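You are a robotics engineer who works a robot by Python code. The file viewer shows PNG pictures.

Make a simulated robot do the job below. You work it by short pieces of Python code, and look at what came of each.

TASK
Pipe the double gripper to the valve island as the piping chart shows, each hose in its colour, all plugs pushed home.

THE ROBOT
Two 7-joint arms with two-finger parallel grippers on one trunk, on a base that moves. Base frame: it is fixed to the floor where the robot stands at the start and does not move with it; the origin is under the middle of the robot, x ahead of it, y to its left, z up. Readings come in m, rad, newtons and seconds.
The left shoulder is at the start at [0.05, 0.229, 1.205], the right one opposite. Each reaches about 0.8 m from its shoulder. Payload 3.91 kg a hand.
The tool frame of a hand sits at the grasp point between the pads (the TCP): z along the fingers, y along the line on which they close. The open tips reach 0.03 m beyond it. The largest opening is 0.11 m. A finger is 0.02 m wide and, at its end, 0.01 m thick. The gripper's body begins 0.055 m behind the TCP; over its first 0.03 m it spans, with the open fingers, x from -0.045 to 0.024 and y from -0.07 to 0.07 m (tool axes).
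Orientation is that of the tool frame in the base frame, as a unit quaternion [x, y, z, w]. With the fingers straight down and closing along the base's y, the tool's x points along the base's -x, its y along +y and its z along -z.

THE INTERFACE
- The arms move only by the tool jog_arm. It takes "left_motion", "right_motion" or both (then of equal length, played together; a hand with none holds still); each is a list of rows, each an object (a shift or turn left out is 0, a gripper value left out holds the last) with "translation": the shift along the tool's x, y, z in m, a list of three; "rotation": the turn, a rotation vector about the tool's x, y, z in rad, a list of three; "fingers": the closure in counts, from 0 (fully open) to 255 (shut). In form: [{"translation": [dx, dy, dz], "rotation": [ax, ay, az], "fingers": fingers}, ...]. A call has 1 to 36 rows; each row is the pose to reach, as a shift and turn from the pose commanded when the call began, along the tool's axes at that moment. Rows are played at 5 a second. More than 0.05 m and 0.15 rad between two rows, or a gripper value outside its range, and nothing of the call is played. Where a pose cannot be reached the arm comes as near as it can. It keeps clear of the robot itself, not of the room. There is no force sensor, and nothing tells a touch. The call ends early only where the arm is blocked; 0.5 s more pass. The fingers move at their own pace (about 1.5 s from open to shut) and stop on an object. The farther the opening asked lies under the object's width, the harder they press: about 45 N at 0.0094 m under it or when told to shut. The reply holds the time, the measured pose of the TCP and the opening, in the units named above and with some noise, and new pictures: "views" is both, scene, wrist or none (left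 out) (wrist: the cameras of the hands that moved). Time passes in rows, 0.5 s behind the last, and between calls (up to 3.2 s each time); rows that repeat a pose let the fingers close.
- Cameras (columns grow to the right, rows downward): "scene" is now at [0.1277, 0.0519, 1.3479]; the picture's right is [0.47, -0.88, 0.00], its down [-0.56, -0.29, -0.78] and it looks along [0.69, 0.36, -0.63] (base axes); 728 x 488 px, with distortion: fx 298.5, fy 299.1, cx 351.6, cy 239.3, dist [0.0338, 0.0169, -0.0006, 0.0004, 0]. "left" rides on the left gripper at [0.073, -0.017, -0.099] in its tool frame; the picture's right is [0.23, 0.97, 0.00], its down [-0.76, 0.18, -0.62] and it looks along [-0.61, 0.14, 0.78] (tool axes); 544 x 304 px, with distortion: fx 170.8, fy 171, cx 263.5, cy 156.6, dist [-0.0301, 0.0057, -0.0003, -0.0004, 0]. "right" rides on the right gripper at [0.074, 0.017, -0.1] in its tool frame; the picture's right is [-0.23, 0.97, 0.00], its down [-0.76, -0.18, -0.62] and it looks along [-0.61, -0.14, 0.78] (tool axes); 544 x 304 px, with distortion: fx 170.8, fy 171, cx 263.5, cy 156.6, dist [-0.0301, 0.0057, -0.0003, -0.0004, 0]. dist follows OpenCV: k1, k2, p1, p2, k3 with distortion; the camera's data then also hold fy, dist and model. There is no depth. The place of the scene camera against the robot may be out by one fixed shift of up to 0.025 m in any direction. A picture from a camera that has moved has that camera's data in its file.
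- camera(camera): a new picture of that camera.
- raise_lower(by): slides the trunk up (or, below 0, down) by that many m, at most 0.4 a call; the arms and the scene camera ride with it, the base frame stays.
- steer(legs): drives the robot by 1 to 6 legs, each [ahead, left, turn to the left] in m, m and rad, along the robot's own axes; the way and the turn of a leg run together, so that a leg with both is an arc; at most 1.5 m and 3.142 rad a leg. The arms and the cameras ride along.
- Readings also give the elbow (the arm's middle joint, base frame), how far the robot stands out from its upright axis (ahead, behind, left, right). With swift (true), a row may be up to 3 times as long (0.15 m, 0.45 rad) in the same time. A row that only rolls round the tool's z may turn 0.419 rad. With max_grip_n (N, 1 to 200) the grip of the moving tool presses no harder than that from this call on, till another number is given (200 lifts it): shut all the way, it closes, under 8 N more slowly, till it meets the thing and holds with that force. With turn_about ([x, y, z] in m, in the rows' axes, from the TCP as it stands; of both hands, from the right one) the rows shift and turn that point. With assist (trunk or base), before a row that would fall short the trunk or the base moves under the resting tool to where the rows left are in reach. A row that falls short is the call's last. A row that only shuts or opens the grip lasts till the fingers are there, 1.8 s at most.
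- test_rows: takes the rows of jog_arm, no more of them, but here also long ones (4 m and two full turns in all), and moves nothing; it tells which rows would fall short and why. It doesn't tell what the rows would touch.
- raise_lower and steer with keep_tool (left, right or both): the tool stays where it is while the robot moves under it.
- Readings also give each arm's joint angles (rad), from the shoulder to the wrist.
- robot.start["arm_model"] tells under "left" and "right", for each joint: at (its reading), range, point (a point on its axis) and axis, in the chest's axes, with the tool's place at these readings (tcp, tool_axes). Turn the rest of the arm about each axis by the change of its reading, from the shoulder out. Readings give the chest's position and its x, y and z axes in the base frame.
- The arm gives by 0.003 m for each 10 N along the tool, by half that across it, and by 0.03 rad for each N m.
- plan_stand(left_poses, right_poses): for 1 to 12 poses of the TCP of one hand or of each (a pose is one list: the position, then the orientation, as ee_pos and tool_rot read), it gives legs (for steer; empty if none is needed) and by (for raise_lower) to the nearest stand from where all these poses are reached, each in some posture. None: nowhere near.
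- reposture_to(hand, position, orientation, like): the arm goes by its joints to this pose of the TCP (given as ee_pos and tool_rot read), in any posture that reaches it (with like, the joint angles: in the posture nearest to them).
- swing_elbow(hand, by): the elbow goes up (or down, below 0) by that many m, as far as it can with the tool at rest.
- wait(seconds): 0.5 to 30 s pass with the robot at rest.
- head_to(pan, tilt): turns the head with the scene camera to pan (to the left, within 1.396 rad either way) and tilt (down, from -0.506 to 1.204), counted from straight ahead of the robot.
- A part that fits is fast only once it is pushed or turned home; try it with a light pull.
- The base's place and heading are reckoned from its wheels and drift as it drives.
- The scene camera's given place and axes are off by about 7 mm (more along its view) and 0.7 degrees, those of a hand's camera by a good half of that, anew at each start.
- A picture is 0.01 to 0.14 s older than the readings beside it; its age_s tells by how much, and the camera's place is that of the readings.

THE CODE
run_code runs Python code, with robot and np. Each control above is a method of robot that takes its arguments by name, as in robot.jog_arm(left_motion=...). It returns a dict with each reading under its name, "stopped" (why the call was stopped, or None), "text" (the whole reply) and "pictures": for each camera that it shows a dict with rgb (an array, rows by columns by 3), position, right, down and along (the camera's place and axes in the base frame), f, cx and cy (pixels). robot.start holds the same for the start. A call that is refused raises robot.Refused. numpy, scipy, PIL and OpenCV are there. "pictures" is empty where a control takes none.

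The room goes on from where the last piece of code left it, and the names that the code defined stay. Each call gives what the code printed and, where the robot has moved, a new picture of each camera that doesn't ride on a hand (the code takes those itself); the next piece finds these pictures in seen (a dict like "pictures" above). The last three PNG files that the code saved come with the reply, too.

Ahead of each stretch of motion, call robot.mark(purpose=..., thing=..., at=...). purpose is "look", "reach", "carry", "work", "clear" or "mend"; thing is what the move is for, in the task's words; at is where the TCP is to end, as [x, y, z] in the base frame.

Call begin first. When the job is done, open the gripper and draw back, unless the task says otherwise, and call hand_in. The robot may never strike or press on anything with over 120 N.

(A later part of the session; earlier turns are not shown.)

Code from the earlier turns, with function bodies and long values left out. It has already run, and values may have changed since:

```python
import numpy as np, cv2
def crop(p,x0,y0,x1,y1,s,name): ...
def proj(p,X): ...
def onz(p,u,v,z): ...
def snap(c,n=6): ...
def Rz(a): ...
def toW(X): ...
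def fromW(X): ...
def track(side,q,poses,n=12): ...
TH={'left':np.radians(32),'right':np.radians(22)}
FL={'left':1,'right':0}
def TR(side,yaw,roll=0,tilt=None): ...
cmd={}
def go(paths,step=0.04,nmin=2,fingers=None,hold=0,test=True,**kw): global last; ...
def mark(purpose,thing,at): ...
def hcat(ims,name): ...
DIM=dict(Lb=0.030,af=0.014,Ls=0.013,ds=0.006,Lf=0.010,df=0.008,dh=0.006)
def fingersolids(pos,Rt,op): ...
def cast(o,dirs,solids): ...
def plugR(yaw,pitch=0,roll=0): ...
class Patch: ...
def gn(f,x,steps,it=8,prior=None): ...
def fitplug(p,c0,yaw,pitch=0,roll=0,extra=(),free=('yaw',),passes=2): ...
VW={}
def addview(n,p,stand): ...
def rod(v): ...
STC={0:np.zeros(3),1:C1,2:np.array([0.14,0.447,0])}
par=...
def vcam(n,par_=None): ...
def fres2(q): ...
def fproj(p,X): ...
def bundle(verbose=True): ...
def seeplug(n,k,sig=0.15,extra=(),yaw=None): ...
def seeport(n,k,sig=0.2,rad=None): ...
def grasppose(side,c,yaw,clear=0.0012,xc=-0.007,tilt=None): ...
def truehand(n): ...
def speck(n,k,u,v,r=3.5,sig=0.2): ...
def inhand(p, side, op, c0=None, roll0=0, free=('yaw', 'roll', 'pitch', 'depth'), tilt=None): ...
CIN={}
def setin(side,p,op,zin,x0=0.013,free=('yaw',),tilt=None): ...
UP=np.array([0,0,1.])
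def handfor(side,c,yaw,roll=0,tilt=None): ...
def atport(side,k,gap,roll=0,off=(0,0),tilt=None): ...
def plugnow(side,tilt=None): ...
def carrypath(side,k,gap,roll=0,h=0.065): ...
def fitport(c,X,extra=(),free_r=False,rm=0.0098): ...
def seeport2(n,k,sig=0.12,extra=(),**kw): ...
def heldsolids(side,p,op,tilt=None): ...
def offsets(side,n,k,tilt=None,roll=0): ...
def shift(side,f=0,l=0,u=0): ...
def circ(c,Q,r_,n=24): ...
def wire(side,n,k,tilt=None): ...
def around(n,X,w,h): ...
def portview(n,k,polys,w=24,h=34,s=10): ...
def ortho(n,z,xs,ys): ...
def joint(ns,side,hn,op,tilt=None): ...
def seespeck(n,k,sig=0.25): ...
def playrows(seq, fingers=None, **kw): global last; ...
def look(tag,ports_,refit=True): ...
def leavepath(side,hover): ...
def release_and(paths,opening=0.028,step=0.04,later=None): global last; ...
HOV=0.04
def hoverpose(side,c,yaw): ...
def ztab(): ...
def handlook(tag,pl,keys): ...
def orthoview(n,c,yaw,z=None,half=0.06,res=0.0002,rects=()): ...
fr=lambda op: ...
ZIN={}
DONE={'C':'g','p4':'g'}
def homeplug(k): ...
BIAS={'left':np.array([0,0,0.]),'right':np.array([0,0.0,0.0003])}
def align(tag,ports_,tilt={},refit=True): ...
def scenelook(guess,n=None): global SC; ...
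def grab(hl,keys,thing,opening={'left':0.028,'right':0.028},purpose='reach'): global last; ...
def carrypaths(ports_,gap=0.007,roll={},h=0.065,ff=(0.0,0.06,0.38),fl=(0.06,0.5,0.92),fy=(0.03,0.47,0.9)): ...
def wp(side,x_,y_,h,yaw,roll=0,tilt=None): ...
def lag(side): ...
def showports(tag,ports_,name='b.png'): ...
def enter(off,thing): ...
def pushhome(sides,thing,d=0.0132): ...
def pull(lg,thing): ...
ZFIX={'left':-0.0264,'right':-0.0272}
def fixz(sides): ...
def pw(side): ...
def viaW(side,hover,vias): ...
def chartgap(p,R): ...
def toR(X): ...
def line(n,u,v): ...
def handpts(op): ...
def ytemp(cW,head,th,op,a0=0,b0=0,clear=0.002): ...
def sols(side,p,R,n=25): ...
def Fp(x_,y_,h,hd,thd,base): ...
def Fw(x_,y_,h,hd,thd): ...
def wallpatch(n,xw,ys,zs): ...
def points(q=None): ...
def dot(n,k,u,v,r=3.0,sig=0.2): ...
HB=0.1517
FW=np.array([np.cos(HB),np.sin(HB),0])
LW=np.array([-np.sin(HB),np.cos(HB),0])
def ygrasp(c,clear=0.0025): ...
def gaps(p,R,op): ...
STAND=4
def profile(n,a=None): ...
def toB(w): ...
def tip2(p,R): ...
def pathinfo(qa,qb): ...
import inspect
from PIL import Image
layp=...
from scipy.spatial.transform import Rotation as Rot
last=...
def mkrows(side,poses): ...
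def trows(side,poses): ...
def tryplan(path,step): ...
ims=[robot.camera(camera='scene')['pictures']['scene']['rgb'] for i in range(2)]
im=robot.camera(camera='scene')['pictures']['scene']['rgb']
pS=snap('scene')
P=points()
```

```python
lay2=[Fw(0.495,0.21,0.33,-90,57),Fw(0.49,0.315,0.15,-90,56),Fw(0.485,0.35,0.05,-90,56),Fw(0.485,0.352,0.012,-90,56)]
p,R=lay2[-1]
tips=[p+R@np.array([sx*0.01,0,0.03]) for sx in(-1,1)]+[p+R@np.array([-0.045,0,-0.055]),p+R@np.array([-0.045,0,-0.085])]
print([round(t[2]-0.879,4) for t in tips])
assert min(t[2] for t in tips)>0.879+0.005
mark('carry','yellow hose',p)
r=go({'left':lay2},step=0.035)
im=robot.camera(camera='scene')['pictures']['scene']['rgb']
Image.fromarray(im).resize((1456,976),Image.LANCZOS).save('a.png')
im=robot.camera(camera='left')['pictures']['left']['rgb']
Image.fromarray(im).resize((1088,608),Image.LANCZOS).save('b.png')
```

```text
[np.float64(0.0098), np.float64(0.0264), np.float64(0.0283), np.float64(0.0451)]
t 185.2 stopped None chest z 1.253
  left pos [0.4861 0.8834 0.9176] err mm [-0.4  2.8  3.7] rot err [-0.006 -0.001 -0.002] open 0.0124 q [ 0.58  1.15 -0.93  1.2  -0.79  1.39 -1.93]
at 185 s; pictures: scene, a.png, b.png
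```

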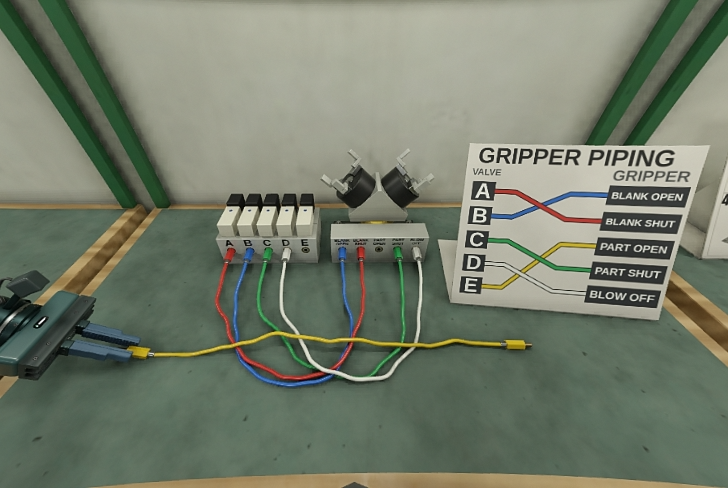

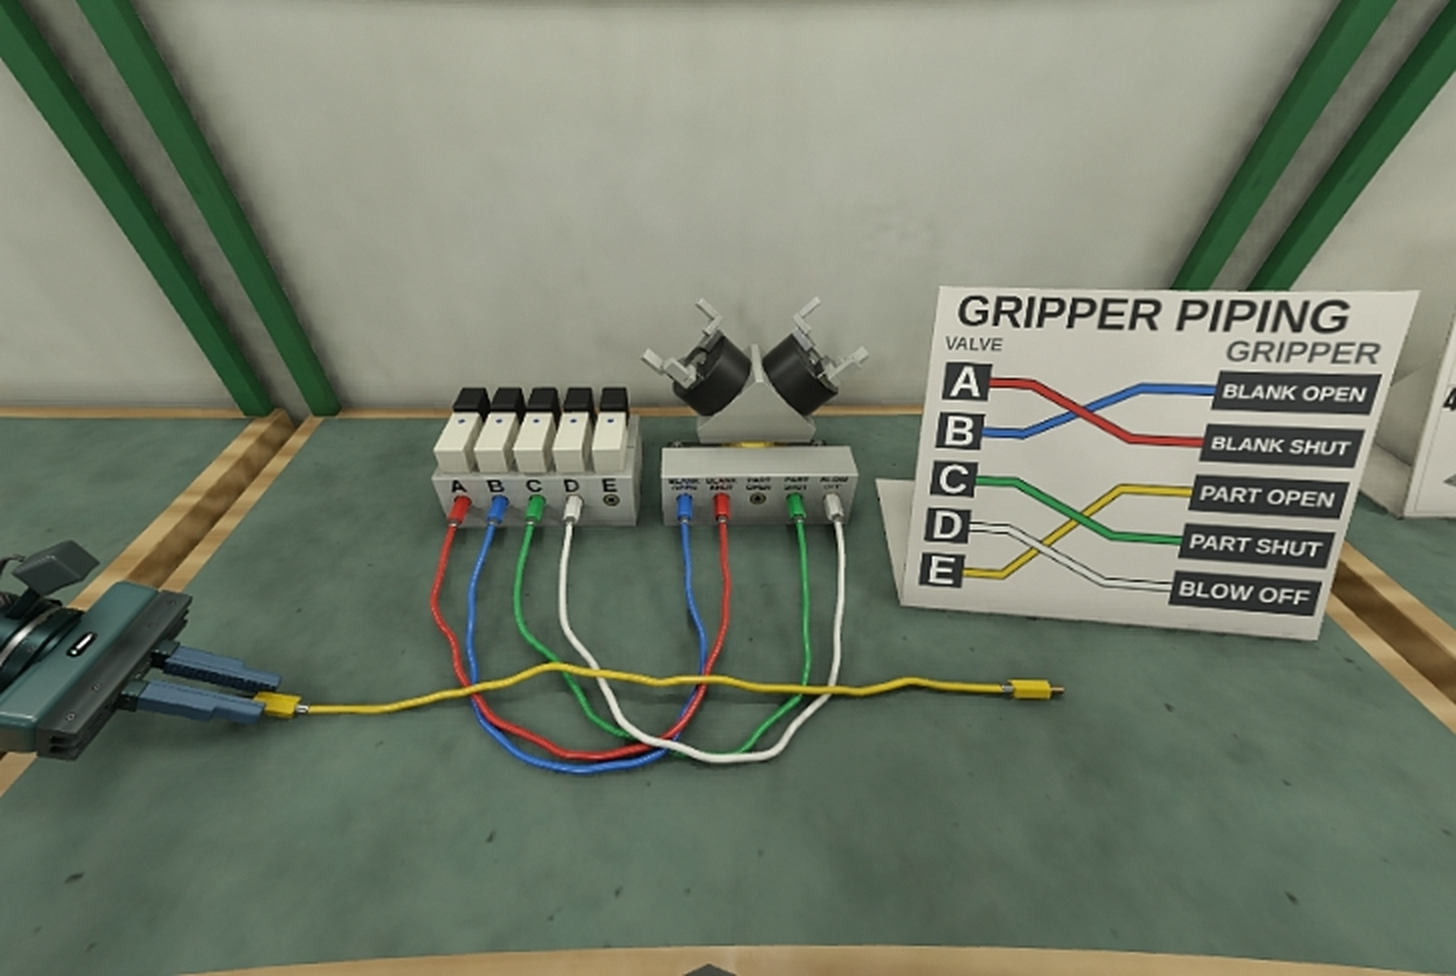

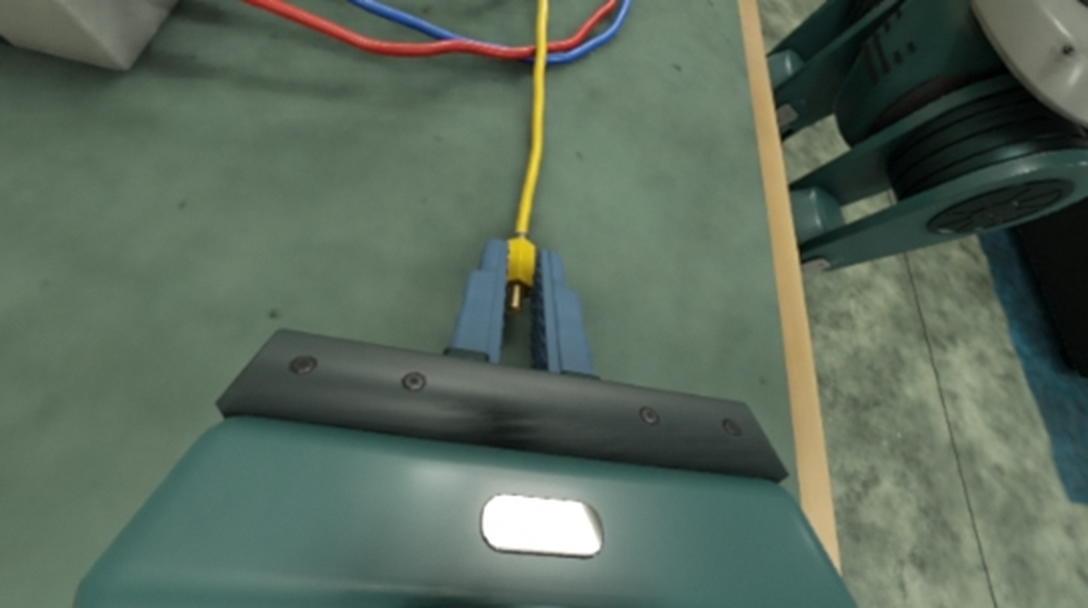

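```python
pS=snap('scene'); addview('s42',pS,STAND)
cR=onz(vcam('s42'),515.5,344.5,0.8862); cL=onz(vcam('s42'),139.5,352,0.892)
print(toW(cR),toW(cL))
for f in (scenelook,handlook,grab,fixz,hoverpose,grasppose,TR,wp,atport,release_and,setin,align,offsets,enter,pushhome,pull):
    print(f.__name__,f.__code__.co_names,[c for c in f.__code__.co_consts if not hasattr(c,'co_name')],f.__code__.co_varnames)
```

```text
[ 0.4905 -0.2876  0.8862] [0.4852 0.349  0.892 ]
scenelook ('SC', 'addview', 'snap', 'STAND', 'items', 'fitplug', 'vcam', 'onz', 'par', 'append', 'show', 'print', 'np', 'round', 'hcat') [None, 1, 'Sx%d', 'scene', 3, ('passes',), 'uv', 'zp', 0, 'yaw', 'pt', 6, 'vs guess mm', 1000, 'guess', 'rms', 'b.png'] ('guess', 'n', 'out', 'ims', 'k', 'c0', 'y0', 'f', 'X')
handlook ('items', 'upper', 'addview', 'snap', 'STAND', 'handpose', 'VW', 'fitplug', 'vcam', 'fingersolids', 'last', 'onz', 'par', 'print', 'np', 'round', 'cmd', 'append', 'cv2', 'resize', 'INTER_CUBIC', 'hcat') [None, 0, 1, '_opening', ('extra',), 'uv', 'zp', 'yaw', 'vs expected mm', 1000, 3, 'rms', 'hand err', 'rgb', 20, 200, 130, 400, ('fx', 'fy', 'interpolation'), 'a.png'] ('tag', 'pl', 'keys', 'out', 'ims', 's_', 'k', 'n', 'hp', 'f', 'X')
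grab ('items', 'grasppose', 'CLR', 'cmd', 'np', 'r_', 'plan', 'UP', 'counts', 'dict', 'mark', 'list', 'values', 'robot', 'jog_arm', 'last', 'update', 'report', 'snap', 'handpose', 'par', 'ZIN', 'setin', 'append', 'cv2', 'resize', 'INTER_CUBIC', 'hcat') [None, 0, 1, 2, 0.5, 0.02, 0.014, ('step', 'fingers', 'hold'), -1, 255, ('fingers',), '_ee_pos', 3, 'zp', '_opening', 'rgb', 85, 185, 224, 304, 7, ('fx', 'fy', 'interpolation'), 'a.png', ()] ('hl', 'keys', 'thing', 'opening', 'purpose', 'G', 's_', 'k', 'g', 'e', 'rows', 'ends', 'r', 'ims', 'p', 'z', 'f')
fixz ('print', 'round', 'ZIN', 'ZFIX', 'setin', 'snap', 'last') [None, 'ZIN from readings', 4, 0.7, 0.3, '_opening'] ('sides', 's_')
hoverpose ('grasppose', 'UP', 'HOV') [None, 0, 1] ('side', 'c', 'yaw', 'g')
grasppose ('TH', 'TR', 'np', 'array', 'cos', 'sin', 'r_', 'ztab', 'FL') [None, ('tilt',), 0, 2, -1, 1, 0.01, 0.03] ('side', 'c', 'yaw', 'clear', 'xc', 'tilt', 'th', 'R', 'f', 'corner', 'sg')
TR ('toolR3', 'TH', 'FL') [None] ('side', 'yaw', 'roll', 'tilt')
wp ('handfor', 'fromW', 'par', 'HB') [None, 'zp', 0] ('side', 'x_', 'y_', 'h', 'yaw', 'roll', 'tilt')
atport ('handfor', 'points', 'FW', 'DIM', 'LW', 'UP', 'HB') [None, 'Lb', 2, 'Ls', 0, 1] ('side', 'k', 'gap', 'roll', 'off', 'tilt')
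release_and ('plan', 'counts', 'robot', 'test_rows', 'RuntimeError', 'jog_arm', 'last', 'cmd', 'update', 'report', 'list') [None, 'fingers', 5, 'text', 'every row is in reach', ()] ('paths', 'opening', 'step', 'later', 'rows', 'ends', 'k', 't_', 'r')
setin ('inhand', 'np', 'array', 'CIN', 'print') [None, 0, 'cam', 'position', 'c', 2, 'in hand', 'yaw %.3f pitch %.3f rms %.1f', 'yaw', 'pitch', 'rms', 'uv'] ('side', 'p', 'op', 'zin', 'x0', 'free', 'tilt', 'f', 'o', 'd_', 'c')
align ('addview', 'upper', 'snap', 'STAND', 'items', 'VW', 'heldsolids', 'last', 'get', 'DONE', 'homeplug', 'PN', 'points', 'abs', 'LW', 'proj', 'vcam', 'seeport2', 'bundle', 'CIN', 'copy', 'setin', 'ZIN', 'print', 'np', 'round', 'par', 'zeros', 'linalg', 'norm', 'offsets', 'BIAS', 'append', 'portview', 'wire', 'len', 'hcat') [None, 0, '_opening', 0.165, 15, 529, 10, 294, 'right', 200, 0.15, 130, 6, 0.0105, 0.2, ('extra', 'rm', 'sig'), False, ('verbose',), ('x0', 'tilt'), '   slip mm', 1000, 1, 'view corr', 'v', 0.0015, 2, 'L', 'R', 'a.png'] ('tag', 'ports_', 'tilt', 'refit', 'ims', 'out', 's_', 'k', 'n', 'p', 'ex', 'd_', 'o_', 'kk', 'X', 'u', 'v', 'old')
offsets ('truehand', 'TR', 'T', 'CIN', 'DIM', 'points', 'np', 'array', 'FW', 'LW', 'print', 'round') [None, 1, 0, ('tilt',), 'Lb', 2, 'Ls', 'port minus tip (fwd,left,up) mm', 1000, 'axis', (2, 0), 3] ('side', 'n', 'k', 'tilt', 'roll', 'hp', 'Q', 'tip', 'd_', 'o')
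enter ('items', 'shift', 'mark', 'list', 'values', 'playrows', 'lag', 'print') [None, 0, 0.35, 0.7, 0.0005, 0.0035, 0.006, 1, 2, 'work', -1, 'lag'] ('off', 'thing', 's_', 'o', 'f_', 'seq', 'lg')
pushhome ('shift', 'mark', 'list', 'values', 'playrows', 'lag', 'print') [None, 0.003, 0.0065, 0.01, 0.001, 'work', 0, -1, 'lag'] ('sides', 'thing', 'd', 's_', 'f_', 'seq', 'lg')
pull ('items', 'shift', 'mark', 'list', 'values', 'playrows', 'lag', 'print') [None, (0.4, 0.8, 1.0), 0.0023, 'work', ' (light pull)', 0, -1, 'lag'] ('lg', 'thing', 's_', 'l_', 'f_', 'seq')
at 185 s; pictures: none, as the robot has not moved
```

```python
RAMP=None
FL['left']=0; TH['left']=np.radians(22); ZFIX['left']=-0.0272
CIN['left']=np.array([0.0095,0,-0.0272]); CIN['right']=np.array([0.009,0,-0.0272])
print('HOV',HOV,'BIAS',BIAS,'ZIN',ZIN,'DONE',DONE)
pl=scenelook({'yR':(cR,HB-np.pi/2)})
print(pl)
cL0=fromW(np.array([0.485,0.347,0.8862]))
hL=hoverpose('left',cL0,HB+np.pi/2); hR=hoverpose('right',*pl['yR'][:2])
p0,R0=cmd['left']
sl=lambda Ra,Rb,f:Ra@Rot.from_rotvec(f*Rot.from_matrix(Ra.T@Rb).as_rotvec()).as_matrix()
pathL=[(p0+UP*0.022,sl(R0,hL[1],0.12)),((p0+hL[0])/2+UP*0.03,sl(R0,hL[1],0.55)),hL]
print(toW(hL[0]),toW(hR[0]),toW(cmd['right'][0]))
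pathR=[(fromW(np.array([0.44,-0.40,1.03])),sl(cmd['right'][1],hR[1],0.6)),hR]
gL=grasppose('left',cL0,HB+np.pi/2); gR=grasppose('right',*pl['yR'][:2])
print('chart gap',chartgap(*hR),chartgap(*gR),chartgap(*pathR[0]))
carL=[wp('left',0.49,0.335,0.06,np.pi/2*0.97),wp('left',0.55,0.25,0.13,np.pi/2*0.6,-0.05),wp('left',0.62,0.13,0.09,0.2,-0.12),atport('left','E',0.007,-0.15)]
carR=[wp('right',0.49,-0.275,0.06,-np.pi/2*0.97),wp('right',0.52,-0.19,0.13,-np.pi/2*0.6,0.05),wp('right',0.61,-0.095,0.09,-0.2,0.12),atport('right','p3',0.007,0.15)]
print([round(chartgap(*c),3) for c in carR])
print(trows('left',pathL+[gL]+carL))
print(trows('right',pathR+[gR]+carR))
print(robot.test_rows(left_motion=mkrows('left',pathL[1:]+[gL]+carL),right_motion=mkrows('right',pathR+[gR]+carR))['text'])
track('left',np.array(last['left_joint angles']),[(str(i),)+toB(P_) for i,P_ in enumerate(pathL+[gL]+carL)])
track('right',np.array(last['right_joint angles']),[(str(i),)+toB(P_) for i,P_ in enumerate(pathR+[gR]+carR)])
```

```text
HOV 0.04 BIAS {'left': array([0., 0., 0.]), 'right': array([0.    , 0.    , 0.0003])} ZIN {'left': -0.0262, 'right': -0.0272} DONE {'C': 'g', 'p4': 'g', 'B': 'b', 'p1': 'b', 'A': 'r', 'p2': 'r', 'D': 'w', 'p5': 'w'}
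yR [0.5946 0.2295 0.8862] vs guess mm [0.4 3.  0. ] yaw -1.429 guess -1.419 rms 5.0
{'yR': (array([0.5946, 0.2295, 0.8862]), np.float64(-1.428556630892157))}
[0.485  0.338  0.9517] [ 0.4914 -0.2758  0.9517] [ 0.37 -0.6   1.06]
chart gap 0.0661207082386352 0.046632708238635225 0.13943325084654964
[np.float64(0.082), np.float64(0.118), np.float64(0.072), np.float64(0.051)]
every row is in reach
every row is in reach
every row is in reach
left 0 [ 0.65  1.25 -0.97  1.39 -0.92  1.29 -1.76] err 0.0000 margin 0.63 elbow [0.13 0.52 1.12]
left 1 [ 0.91  1.29 -1.12  1.8  -1.58  1.33 -1.13] err 0.0000 margin 0.68 elbow [0.14 0.52 1.15]
left 2 [ 1.27  1.04 -1.6   1.93 -2.05  1.66 -0.64] err 0.0000 margin 0.35 elbow [0.22 0.49 1.15]
left 3 [ 1.31  1.   -1.78  1.86 -2.07  1.52 -0.6 ] err 0.0000 margin 0.37 elbow [0.23 0.48 1.15]
left 4 [ 1.48  1.01 -1.79  1.95 -1.96  1.62 -0.63] err 0.0000 margin 0.39 elbow [0.23 0.48 1.18]
left 5 [ 1.68  0.84 -1.81  1.97 -1.92  1.54 -1.04] err 0.0000 margin 0.39 elbow [0.27 0.45 1.23]
left 6 [ 1.53  0.62 -1.75  1.73 -2.    1.18 -1.7 ] err 0.0000 margin 0.50 elbow [0.31 0.39 1.19]
left 7 [ 1.4   0.48 -1.73  1.44 -1.98  1.   -2.02] err 0.0000 margin 0.81 elbow [0.33 0.36 1.15]
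right 0 [ 1.32  1.35 -1.45  2.13 -1.97  1.76 -0.84] err 0.0000 margin 0.25 elbow [ 0.14 -0.53  1.19]
right 1 [ 1.45  0.85 -1.83  1.9  -1.93  1.62 -0.44] err 0.0000 margin 0.26 elbow [ 0.27 -0.45  1.17]
right 2 [ 1.39  0.81 -1.88  1.84 -1.99  1.53 -0.43] err 0.0000 margin 0.40 elbow [ 0.27 -0.44  1.16]
right 3 [ 1.55  0.83 -1.88  1.95 -1.88  1.62 -0.46] err 0.0000 margin 0.39 elbow [ 0.27 -0.45  1.19]
right 4 [ 1.75  0.68 -1.89  2.04 -1.85  1.55 -0.81] err 0.0000 margin 0.39 elbow [ 0.3  -0.41  1.24]
right 5 [ 1.57  0.53 -1.79  1.73 -2.    1.19 -1.59] err 0.0000 margin 0.49 elbow [ 0.33 -0.37  1.2 ]
right 6 [ 1.41  0.4  -1.75  1.4  -1.98  1.   -1.96] err 0.0000 margin 0.78 elbow [ 0.34 -0.33  1.15]
at 185 s; pictures: scene, b.png
```

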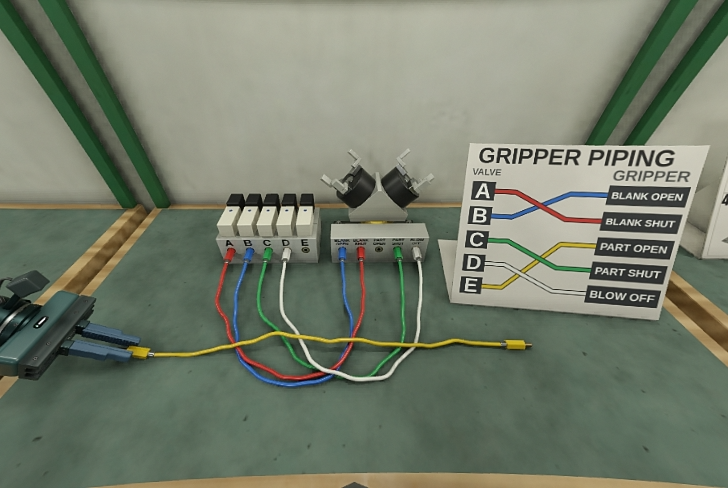

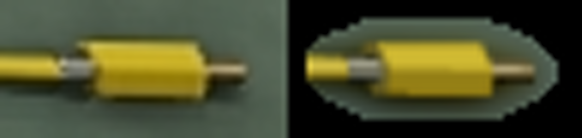

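```python
mark('reach','yellow hose plugs',hL[0])
r=release_and({'left':pathL,'right':pathR},opening=0.030,step=0.04)
pS=snap('scene'); addview('s43',pS,STAND)
Image.fromarray(pS['rgb']).resize((1456,976),Image.LANCZOS).save('c.png')
a=robot.camera(camera='left')['pictures']['left']['rgb']; b=robot.camera(camera='right')['pictures']['right']['rgb']
Image.fromarray(np.hstack([a,b])).resize((2176,608),Image.LANCZOS).save('b.png')
```

```text
t 189.1 stopped None chest z 1.2482
  left pos [0.4916 0.8439 0.9526] err mm [-0.6  0.   0.9] rot err [0.003 0.001 0.001] open 0.0308 q [ 1.    1.02 -1.26  1.94 -2.16  1.8  -0.71]
  right pos [0.5918 0.2377 0.9522] err mm [-1.5 -0.7  0.5] rot err [-0.001  0.001 -0.003] open 0.0305 q [ 1.46  0.86 -1.83  1.91 -1.93  1.62 -0.44]
at 189 s; pictures: scene, c.png
```

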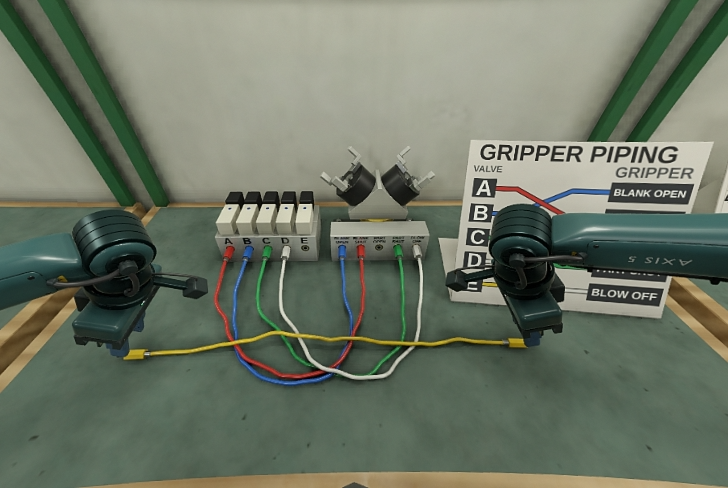

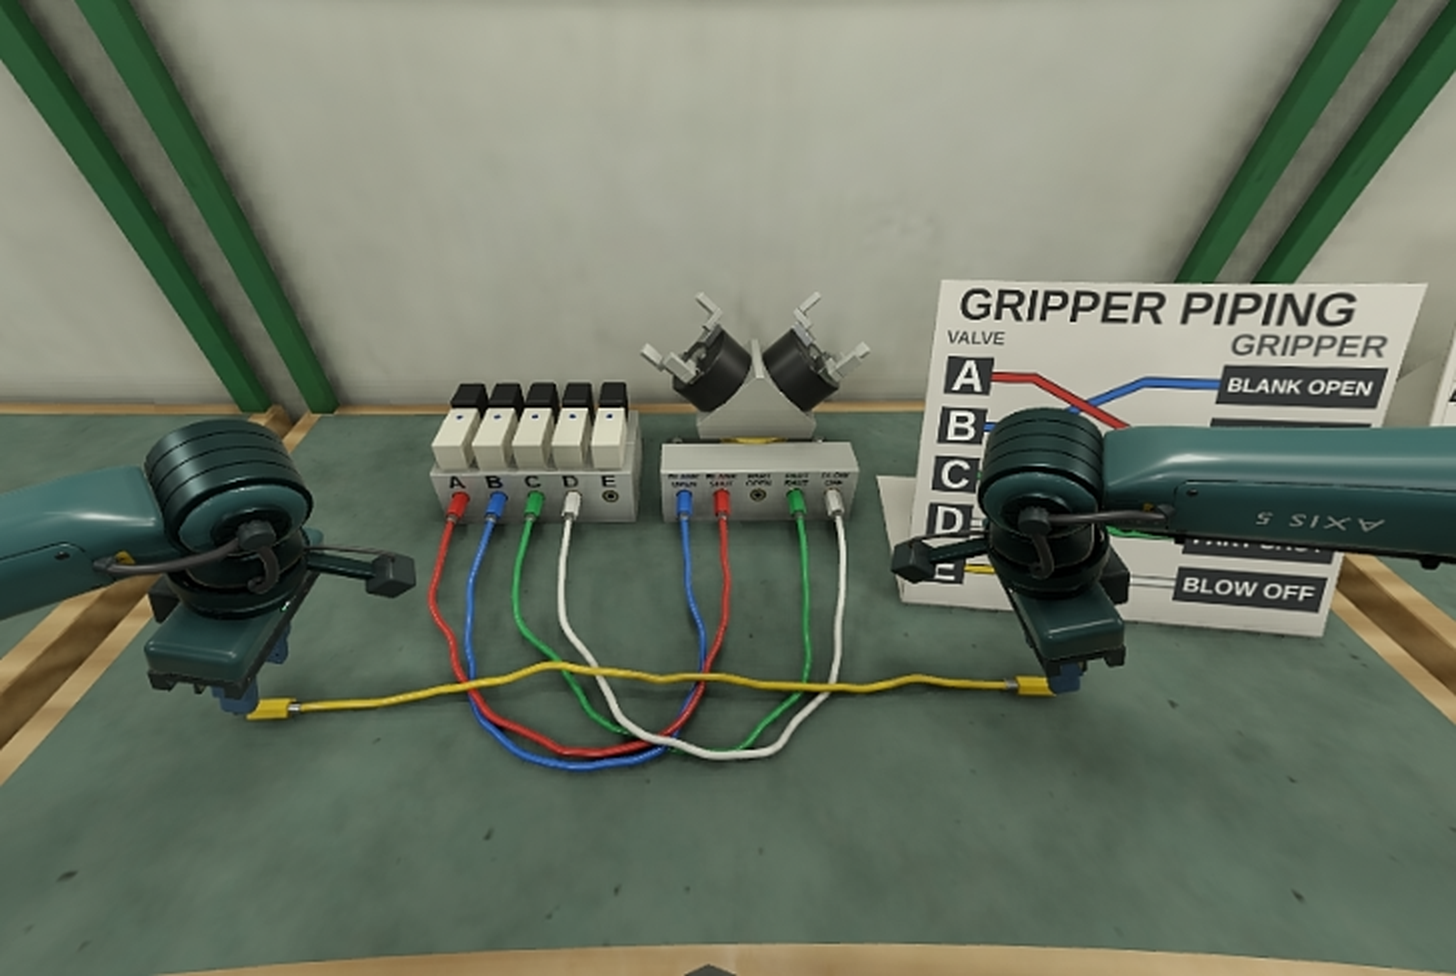

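```python
cL1=onz(vcam('s43'),134,353.5,0.8862); print(toW(cL1))
pl['yL']=(cL1,HB+np.pi/2)
hl=handlook('44',pl,{'left':'yL','right':'yR'})
print(hl)
```

```text
[0.4833 0.3561 0.8862]
yL vs expected mm [-0.  -2.7  0. ] yaw 1.73 1.722 rms 3.7 hand err [ 0.3 -0.4  1.8]
yR vs expected mm [ 0.3 -2.1  0. ] yaw -1.438 -1.429 rms 4.8 hand err [-0.3 -0.2  0.6]
{'yL': (array([0.4877, 0.8588, 0.8862]), np.float64(1.729967927463396), (array([0.4925, 0.8435, 0.9536]), array([[ 0.1409, -0.9884, -0.0562],
       [-0.9157, -0.1517,  0.3722],
       [-0.3764, -0.001 , -0.9265]]))), 'yR': (array([0.5949, 0.2274, 0.8862]), np.float64(-1.437529409278396), (array([0.593 , 0.2382, 0.9523]), array([[-0.1277,  0.9905,  0.0509],
       [ 0.9176,  0.1375, -0.373 ],
       [-0.3765, -0.0009, -0.9264]])))}
at 189 s; pictures: a.png
```

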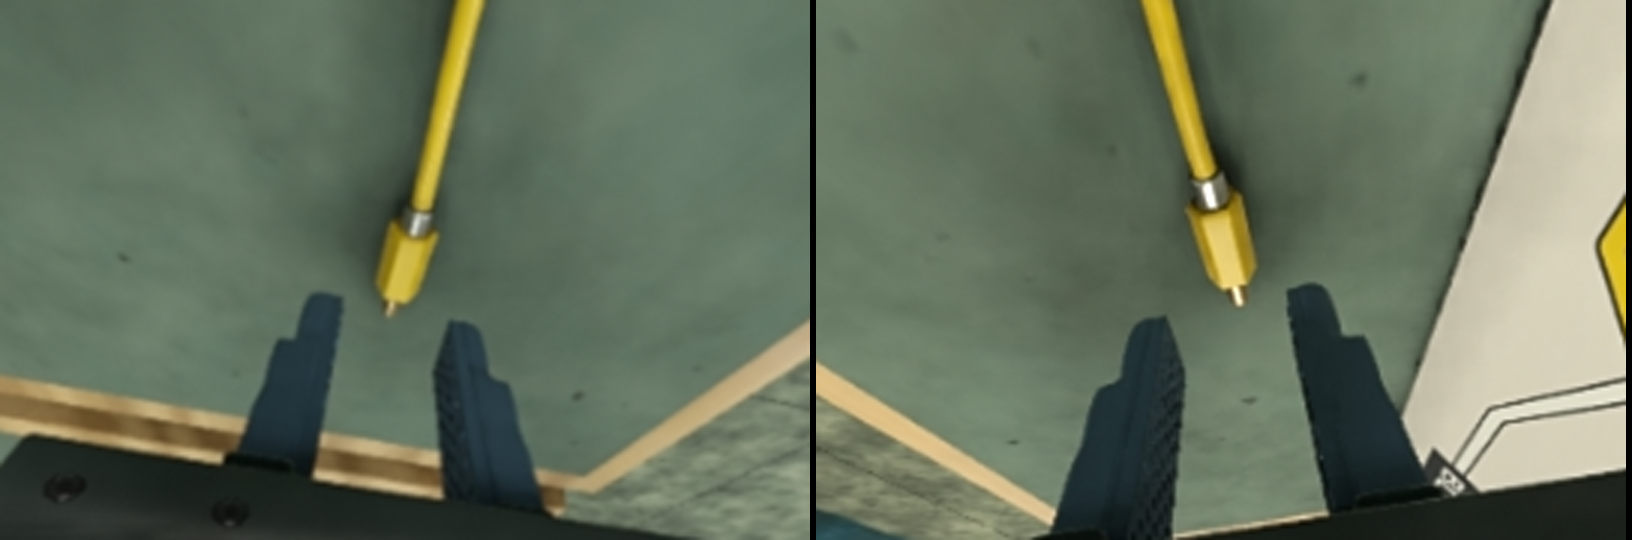

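```python
grab(hl,{'left':'yL','right':'yR'},'yellow hose plugs',opening={'left':0.030,'right':0.030})
fixz(['left','right'])
print(CIN,ZIN,last['left_opening'],last['right_opening'], cmd['left'][0],cmd['right'][0])
```

```text
t 191.2 stopped None chest z 1.2482
  left pos [0.4884 0.8481 0.9128] err mm [-0.5 -2.   0.3] rot err [ 0.003 -0.    -0.002] open 0.0146 q [ 0.93  1.01 -1.3   1.88 -2.22  1.7  -0.72]
  right pos [0.5932 0.2375 0.9129] err mm [-0.7  1.2  0.4] rot err [-0.004  0.002 -0.004] open 0.0142 q [ 1.38  0.83 -1.86  1.85 -1.99  1.56 -0.42]
left in hand [ 0.0081 -0.0002 -0.0258] yaw -0.017 pitch 0.000 rms 4.7 [259.8066 131.6757]
right in hand [ 0.0092 -0.0003 -0.027 ] yaw -0.007 pitch 0.000 rms 5.7 [268.0761 131.1883]
left ZIN from readings -0.0258
left in hand [ 0.0093 -0.     -0.0268] yaw -0.016 pitch 0.000 rms 4.5 [259.8052 131.6454]
right ZIN from readings -0.027
right in hand [ 0.0094 -0.0003 -0.0271] yaw -0.004 pitch 0.000 rms 5.5 [268.1018 131.1885]
{'left': array([ 0.0093, -0.    , -0.0268]), 'right': array([ 0.0094, -0.0003, -0.0271])} {'left': np.float64(-0.026787562687863326), 'right': np.float64(-0.027126964291371833)} 0.0146 0.0142 [0.4889 0.8501 0.9125] [0.5939 0.2363 0.9125]
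at 191 s; pictures: scene, a.png
```

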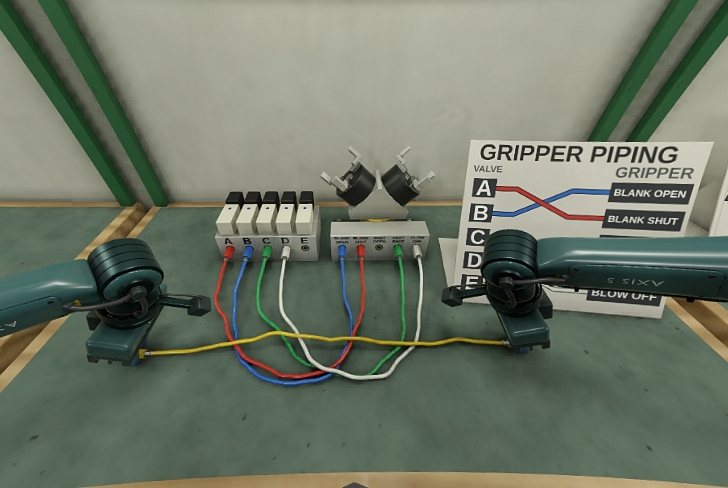

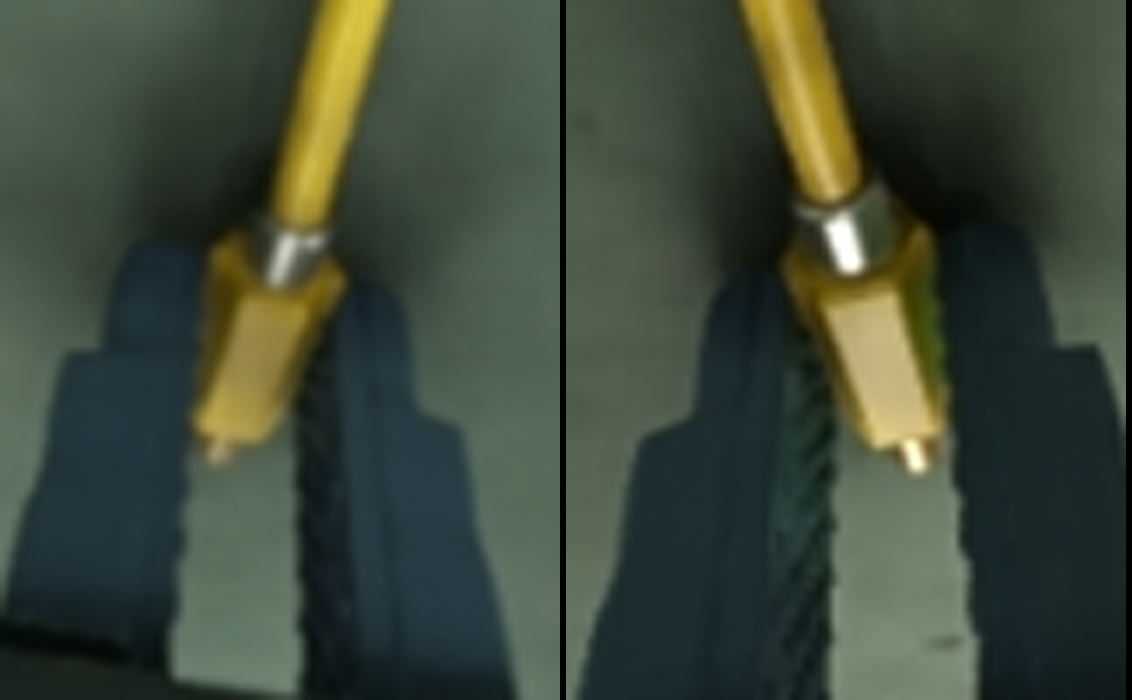

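```python
d=np.radians
wl=toW(hl['yL'][0]); wr=toW(hl['yR'][0]); print(wl,wr)
yl=hl['yL'][1]-HB; yr=hl['yR'][1]-HB
carL=[wp('left',wl[0],wl[1]-0.005,0.03,yl-d(3)),wp('left',0.51,0.315,0.10,d(62),-0.03),wp('left',0.57,0.225,0.135,d(25),-0.09),wp('left',0.625,0.125,0.10,d(4),-0.14),atport('left','E',0.018,-0.15,(0,0.018)),atport('left','E',0.007,-0.15)]
carR=[wp('right',wr[0],wr[1]+0.005,0.03,yr+d(3)),wp('right',0.505,-0.25,0.10,-d(62),0.03),wp('right',0.56,-0.17,0.135,-d(25),0.09),wp('right',0.62,-0.09,0.10,-d(4),0.14),atport('right','p3',0.018,0.15,(0,0.018)),atport('right','p3',0.007,0.15)]
print([round(chartgap(*c),3) for c in carR])
print([np.round(toW(c[0]),4) for c in carL]); print([np.round(toW(c[0]),4) for c in carR])
print('lean L',carL[-1][1][:,2]@LW,'lean R',carR[-1][1][:,2]@LW)
assert carL[-1][1][:,2]@LW<0 and carR[-1][1][:,2]@LW>0 and min(chartgap(*c) for c in carR)>0.035
mark('carry','yellow hose',carL[-1][0])
r=go({'left':carL,'right':carR},step=0.035)
off=align('45',{'left':'E','right':'p3'})
print(off)
```

```text
[0.4828 0.3535 0.8862] [ 0.4913 -0.2869  0.8862]
[np.float64(0.064), np.float64(0.104), np.float64(0.113), np.float64(0.058), np.float64(0.053), np.float64(0.052)]
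[array([0.4824, 0.3392, 0.943 ]), array([0.5049, 0.3072, 1.013 ]), array([0.5606, 0.2233, 1.0479]), array([0.6155, 0.1281, 1.0128]), array([0.6426, 0.0985, 0.9653]), array([0.6536, 0.0985, 0.9473])]
[array([ 0.4913, -0.2725,  0.9434]), array([ 0.5001, -0.2419,  1.0134]), array([ 0.5506, -0.168 ,  1.0483]), array([ 0.6104, -0.0928,  1.0131]), array([ 0.642 , -0.0696,  0.9656]), array([ 0.653 , -0.0697,  0.9476])]
lean L -0.13855662368613392 lean R 0.1385566236861339
t 195.8 stopped None chest z 1.2489
  left pos [0.6954 0.6337 0.947 ] err mm [-0.4  0.5 -0.3] rot err [-0.004 -0.004  0.003] open 0.0146 q [ 1.15  0.48 -1.35  1.44 -2.17  1.2  -2.13]
  right pos [0.7208 0.4668 0.9477] err mm [-0.3 -0.2  0.1] rot err [-0.001  0.002  0.006] open 0.0142 q [ 1.43  0.41 -1.78  1.41 -1.96  0.99 -1.95]
L45 E dl,dz mm [-0.21 -1.93] 2.4 []
L45 p3 dl,dz mm [-0.81 -1.57] 8.4 []
R45 E dl,dz mm [2.55 0.99] 6.7 []
left in hand [ 0.0022  0.0006 -0.0268] yaw -0.048 pitch 0.000 rms 4.7 [262.05   126.7662]
   slip mm [-7.1  0.6  0. ] view corr [ 0.1  0.5  0.8  0.3 -0.5  0.1]
left E port minus tip (fwd,left,up) mm [13.7 -0.8  0.1] axis [0.004 0.001]
right in hand [ 0.0101  0.0008 -0.0271] yaw 0.073 pitch 0.000 rms 10.1 [269.5769 131.5436]
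   slip mm [0.7 1.  0. ] view corr [ 0.2 -0.7 -1.1 -1.   0.4 -0.5]
right p3 port minus tip (fwd,left,up) mm [ 6.6  0.9 -0.8] axis [ 0.004 -0.   ]
{'left': array([ 0.0137, -0.0008,  0.0001]), 'right': array([ 0.0066,  0.0009, -0.0005])}
at 196 s; pictures: scene, a.png
```

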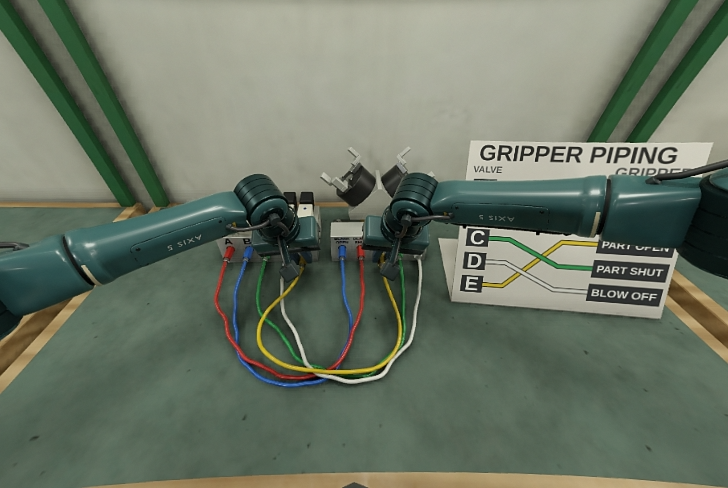

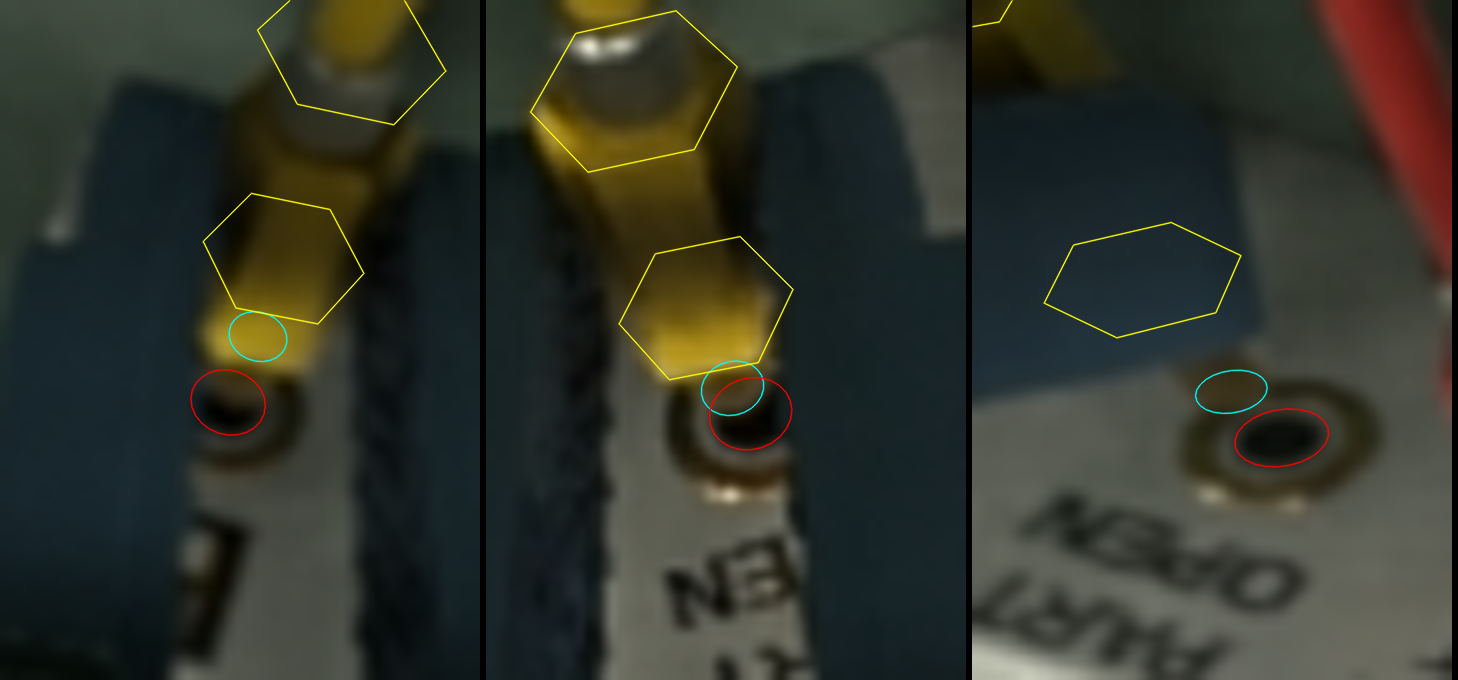

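```python
CIN['left']=np.array([0.0093,0.0,-0.0268]); CIN['right']=np.array([0.0094,-0.0002,-0.0271])
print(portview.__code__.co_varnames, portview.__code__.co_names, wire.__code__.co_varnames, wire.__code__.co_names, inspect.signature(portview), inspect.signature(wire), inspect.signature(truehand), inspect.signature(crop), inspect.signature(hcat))
print(DIM)
def gam(im,g=0.55): return (255*(np.clip(im,0,255)/255.)**g).astype(np.uint8)
import cv2
def stemview(n,side,k,S=14,w=26,g=0.55,draw=True,cen=None):
    cam=vcam(n); im=gam(np.asarray(VW[n]['rgb'] if 'rgb' in VW[n] else VW[n]['p']['rgb'],float),g)
    X=points()[k]
    u,v=proj(cam,X)[0]
    if cen is not None: u,v=u+cen[0],v+cen[1]
    u0,v0=int(u-w),int(v-w)
    big=cv2.resize(im[v0:v0+2*w,u0:u0+2*w],None,fx=S,fy=S,interpolation=cv2.INTER_CUBIC).copy()
    def poly(Xs,col,closed=True):
        uv=(proj(cam,np.array(Xs))-[u0,v0]+0.5)*S-0.5
        cv2.polylines(big,[np.round(uv*16).astype(np.int32)],closed,col,1,cv2.LINE_AA,4)
    if draw:
        a=np.linspace(0,2*np.pi,40)
        poly([X+0.004*(np.cos(t)*LW+np.sin(t)*UP) for t in a],(255,0,0))
        hp=truehand(side,('L' if side=='left' else 'R')+n[1:]); Q=hp[1]@TR(side,0).T
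        c=hp[0]+Q@CIN[side]
        for xx in (-DIM['Lb']/2,DIM['Lb']/2):
            poly([c+Q@np.array([xx,0.008*np.cos(t),0.008*np.sin(t)]) for t in np.arange(6)*np.pi/3],(255,255,0))
        poly([c+Q@np.array([DIM['Lb']/2+DIM['Ls'],0.003*np.cos(t),0.003*np.sin(t)]) for t in a],(0,255,255))
    return big
print(VW['L45'].keys())
ims=[stemview('L45','left','E',cen=(3,-10)),stemview('R45','right','p3',cen=(-3,-10))]
Image.fromarray(np.hstack(ims)).save('a.png')
ims=[stemview('R45','left','E',S=24,w=15),stemview('L45','right','p3',S=24,w=15)]
Image.fromarray(np.hstack(ims)).save('b.png')
```

```text
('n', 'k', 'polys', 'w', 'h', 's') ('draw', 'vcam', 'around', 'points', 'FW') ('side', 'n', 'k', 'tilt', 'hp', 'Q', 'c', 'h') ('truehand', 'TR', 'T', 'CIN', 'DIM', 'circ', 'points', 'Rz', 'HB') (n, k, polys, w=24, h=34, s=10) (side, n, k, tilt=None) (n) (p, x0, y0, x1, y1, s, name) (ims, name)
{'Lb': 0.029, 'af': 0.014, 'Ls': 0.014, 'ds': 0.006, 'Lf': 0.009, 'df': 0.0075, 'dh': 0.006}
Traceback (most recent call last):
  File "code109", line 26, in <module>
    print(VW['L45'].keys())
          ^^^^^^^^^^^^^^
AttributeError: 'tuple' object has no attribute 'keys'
at 196 s; pictures: none, as the robot has not moved
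```

```python
print([type(x) for x in VW['L45']])
def stemview(n,side,k,S=14,w=26,g=0.55,draw=True,cen=None):
    cam=vcam(n); im=gam(np.asarray(VW[n][0]['rgb'],float),g)
    X=points()[k]
    u,v=proj(cam,X)[0]
    if cen is not None: u,v=u+cen[0],v+cen[1]
    u0,v0=int(u-w),int(v-w)
    big=cv2.resize(im[v0:v0+2*w,u0:u0+2*w],None,fx=S,fy=S,interpolation=cv2.INTER_CUBIC).copy()
    def poly(Xs,col,closed=True):
        uv=(proj(cam,np.array(Xs))-[u0,v0]+0.5)*S-0.5
        cv2.polylines(big,[np.round(uv*16).astype(np.int32)],closed,col,1,cv2.LINE_AA,4)
    if draw:
        a=np.linspace(0,2*np.pi,40)
        poly([X+0.004*(np.cos(t)*LW+np.sin(t)*UP) for t in a],(255,0,0))
        hp=truehand(('L' if side=='left' else 'R')+n[1:]); Q=hp[1]@TR(side,0).T
        c=hp[0]+Q@CIN[side]
        for xx in (-DIM['Lb']/2,DIM['Lb']/2):
            poly([c+Q@np.array([xx,0.008*np.cos(t),0.008*np.sin(t)]) for t in np.arange(6)*np.pi/3],(255,255,0))
        poly([c+Q@np.array([DIM['Lb']/2+DIM['Ls'],0.003*np.cos(t),0.003*np.sin(t)]) for t in a],(0,255,255))
    return big
ims=[stemview('L45','left','E',cen=(3,-14)),stemview('R45','right','p3',cen=(-3,-14))]
Image.fromarray(np.hstack(ims)).save('a.png')
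ims=[stemview('R45','left','E',S=24,w=15),stemview('L45','right','p3',S=24,w=15)]
Image.fromarray(np.hstack(ims)).save('b.png')
for s_,n,k in (('left','L45','E'),('right','R45','p3')): offsets(s_,n,k)
```

```text
[<class 'dict'>, <class 'int'>]
left E port minus tip (fwd,left,up) mm [ 6.6 -0.2  0. ] axis [0.004 0.001]
right p3 port minus tip (fwd,left,up) mm [ 6.6  0.8 -0.8] axis [ 0.004 -0.   ]
at 196 s; pictures: a.png, b.png
```

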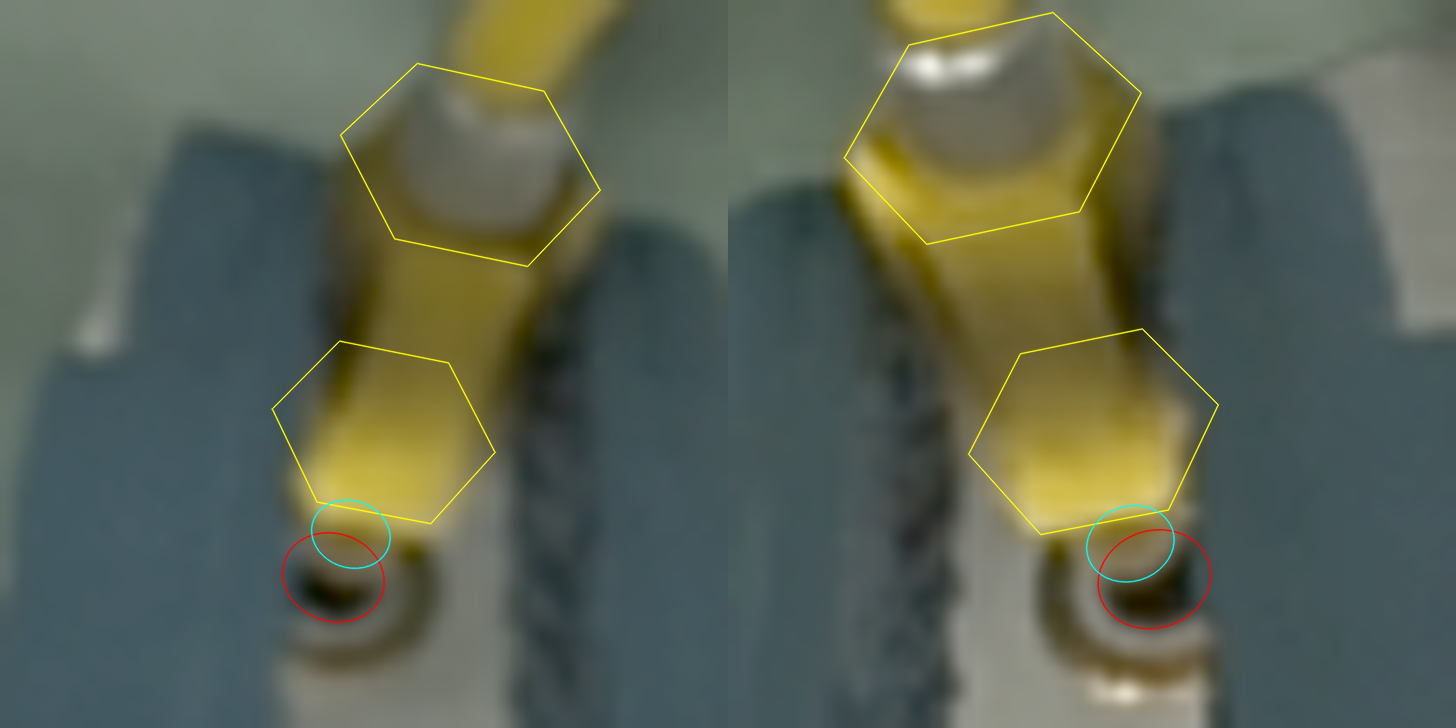

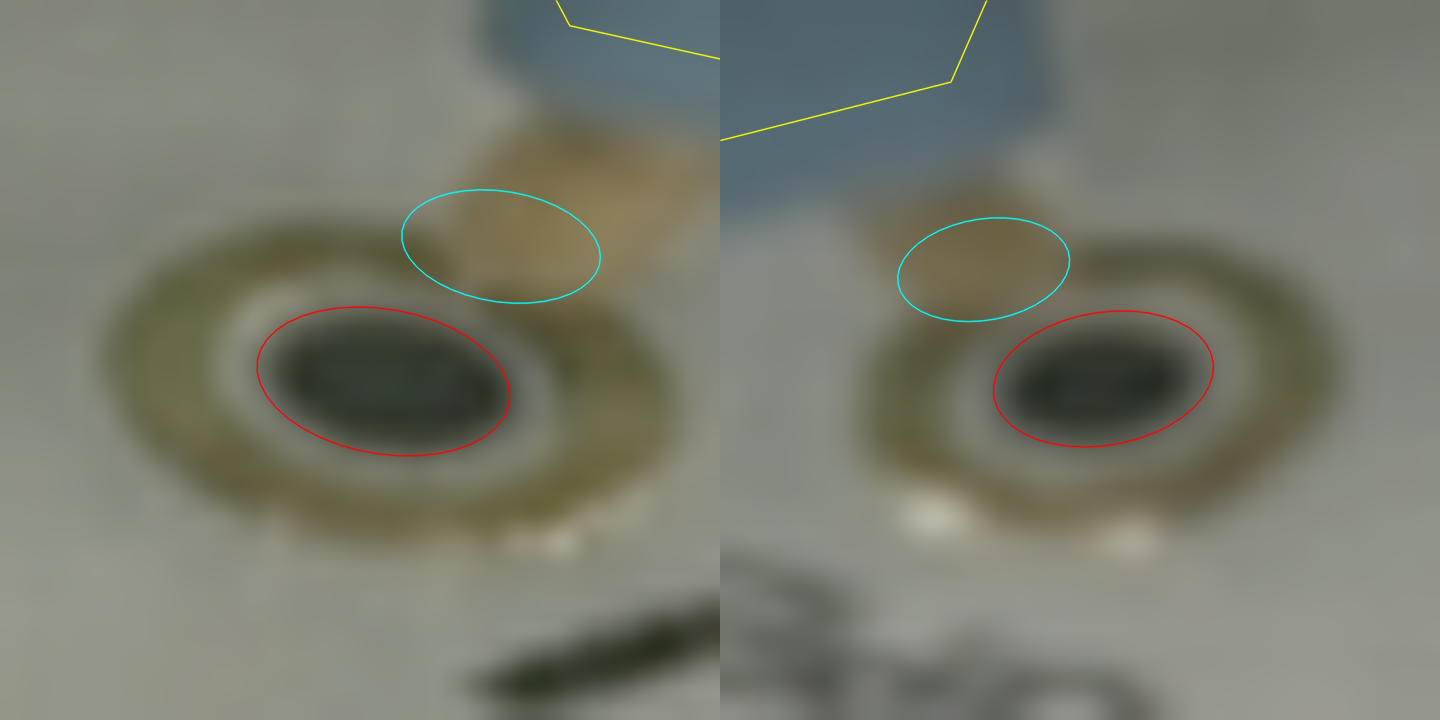

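```python
def tipX(side,tag):
    hp=truehand(('L' if side=='left' else 'R')+tag); Q=hp[1]@TR(side,0).T
    return hp[0]+Q@(CIN[side]+np.array([DIM['Lb']/2+DIM['Ls'],0,0]))
def J(n,X):
    c=vcam(n); return np.array([(proj(c,X+0.001*a)[0]-proj(c,X)[0]) for a in (FW,LW,UP)]).T
obs={'left':{'L45':(-0.4,0.7),'R45':(1.6,0.0)},'right':{'R45':(0.3,-0.4),'L45':(0.0,-0.3)}}
for s_,k in (('left','E'),('right','p3')):
    X=tipX(s_,'45'); A=[];b=[]
    for n,o in obs[s_].items():
        Jm=J(n,X); print(s_,n,np.round(Jm,2).tolist()); A.append(Jm/0.35); b+=list(np.array(o)/0.35)
    A.append(np.diag([1/1.0,1/1.0,1/1.2])); b+=[0,0,0]
    A=np.vstack(A); x=np.linalg.lstsq(A,np.array(b),rcond=None)[0]
    dd=points()[k]-X
    print(s_,'tip shift mm',np.round(x,2),'sd',np.round(np.sqrt(np.diag(np.linalg.inv(A.T@A))),2),'res',np.round(A@x-b,1),'port-tip',np.round(np.array([dd@FW,dd@LW,dd@UP])*1000-x,2))
ims=[stemview('L45','left','E',S=30,w=12,draw=False,g=0.45,cen=(1,-3)),stemview('R45','right','p3',S=30,w=12,draw=False,g=0.45,cen=(-1,-3))]
ims2=[stemview('L45','left','E',S=30,w=12,g=0.45,cen=(1,-3)),stemview('R45','right','p3',S=30,w=12,g=0.45,cen=(-1,-3))]
Image.fromarray(np.vstack([np.hstack(ims),np.hstack(ims2)])).save('a.png')
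```

```text
left L45 [[-0.16, 0.9, -0.24], [0.49, 0.3, 0.76]]
left R45 [[-0.74, 1.09, 0.85], [0.86, -0.35, 0.71]]
left tip shift mm [-0.76 -0.02  1.19] sd [0.38 0.33 0.31] res [ 0.6 -0.5 -0.2  0.5 -0.8 -0.   1. ] port-tip [ 7.35 -0.2  -1.16]
right R45 [[0.17, 1.01, 0.27], [0.54, -0.33, 0.85]]
right L45 [[0.57, 0.97, -0.7], [0.75, 0.32, 0.65]]
right tip shift mm [-0.47  0.31 -0.02] sd [0.41 0.3  0.32] res [-0.2  0.1  0.1  0.1 -0.5  0.3 -0. ] port-tip [ 7.09  0.53 -0.79]
at 196 s; pictures: a.png
```

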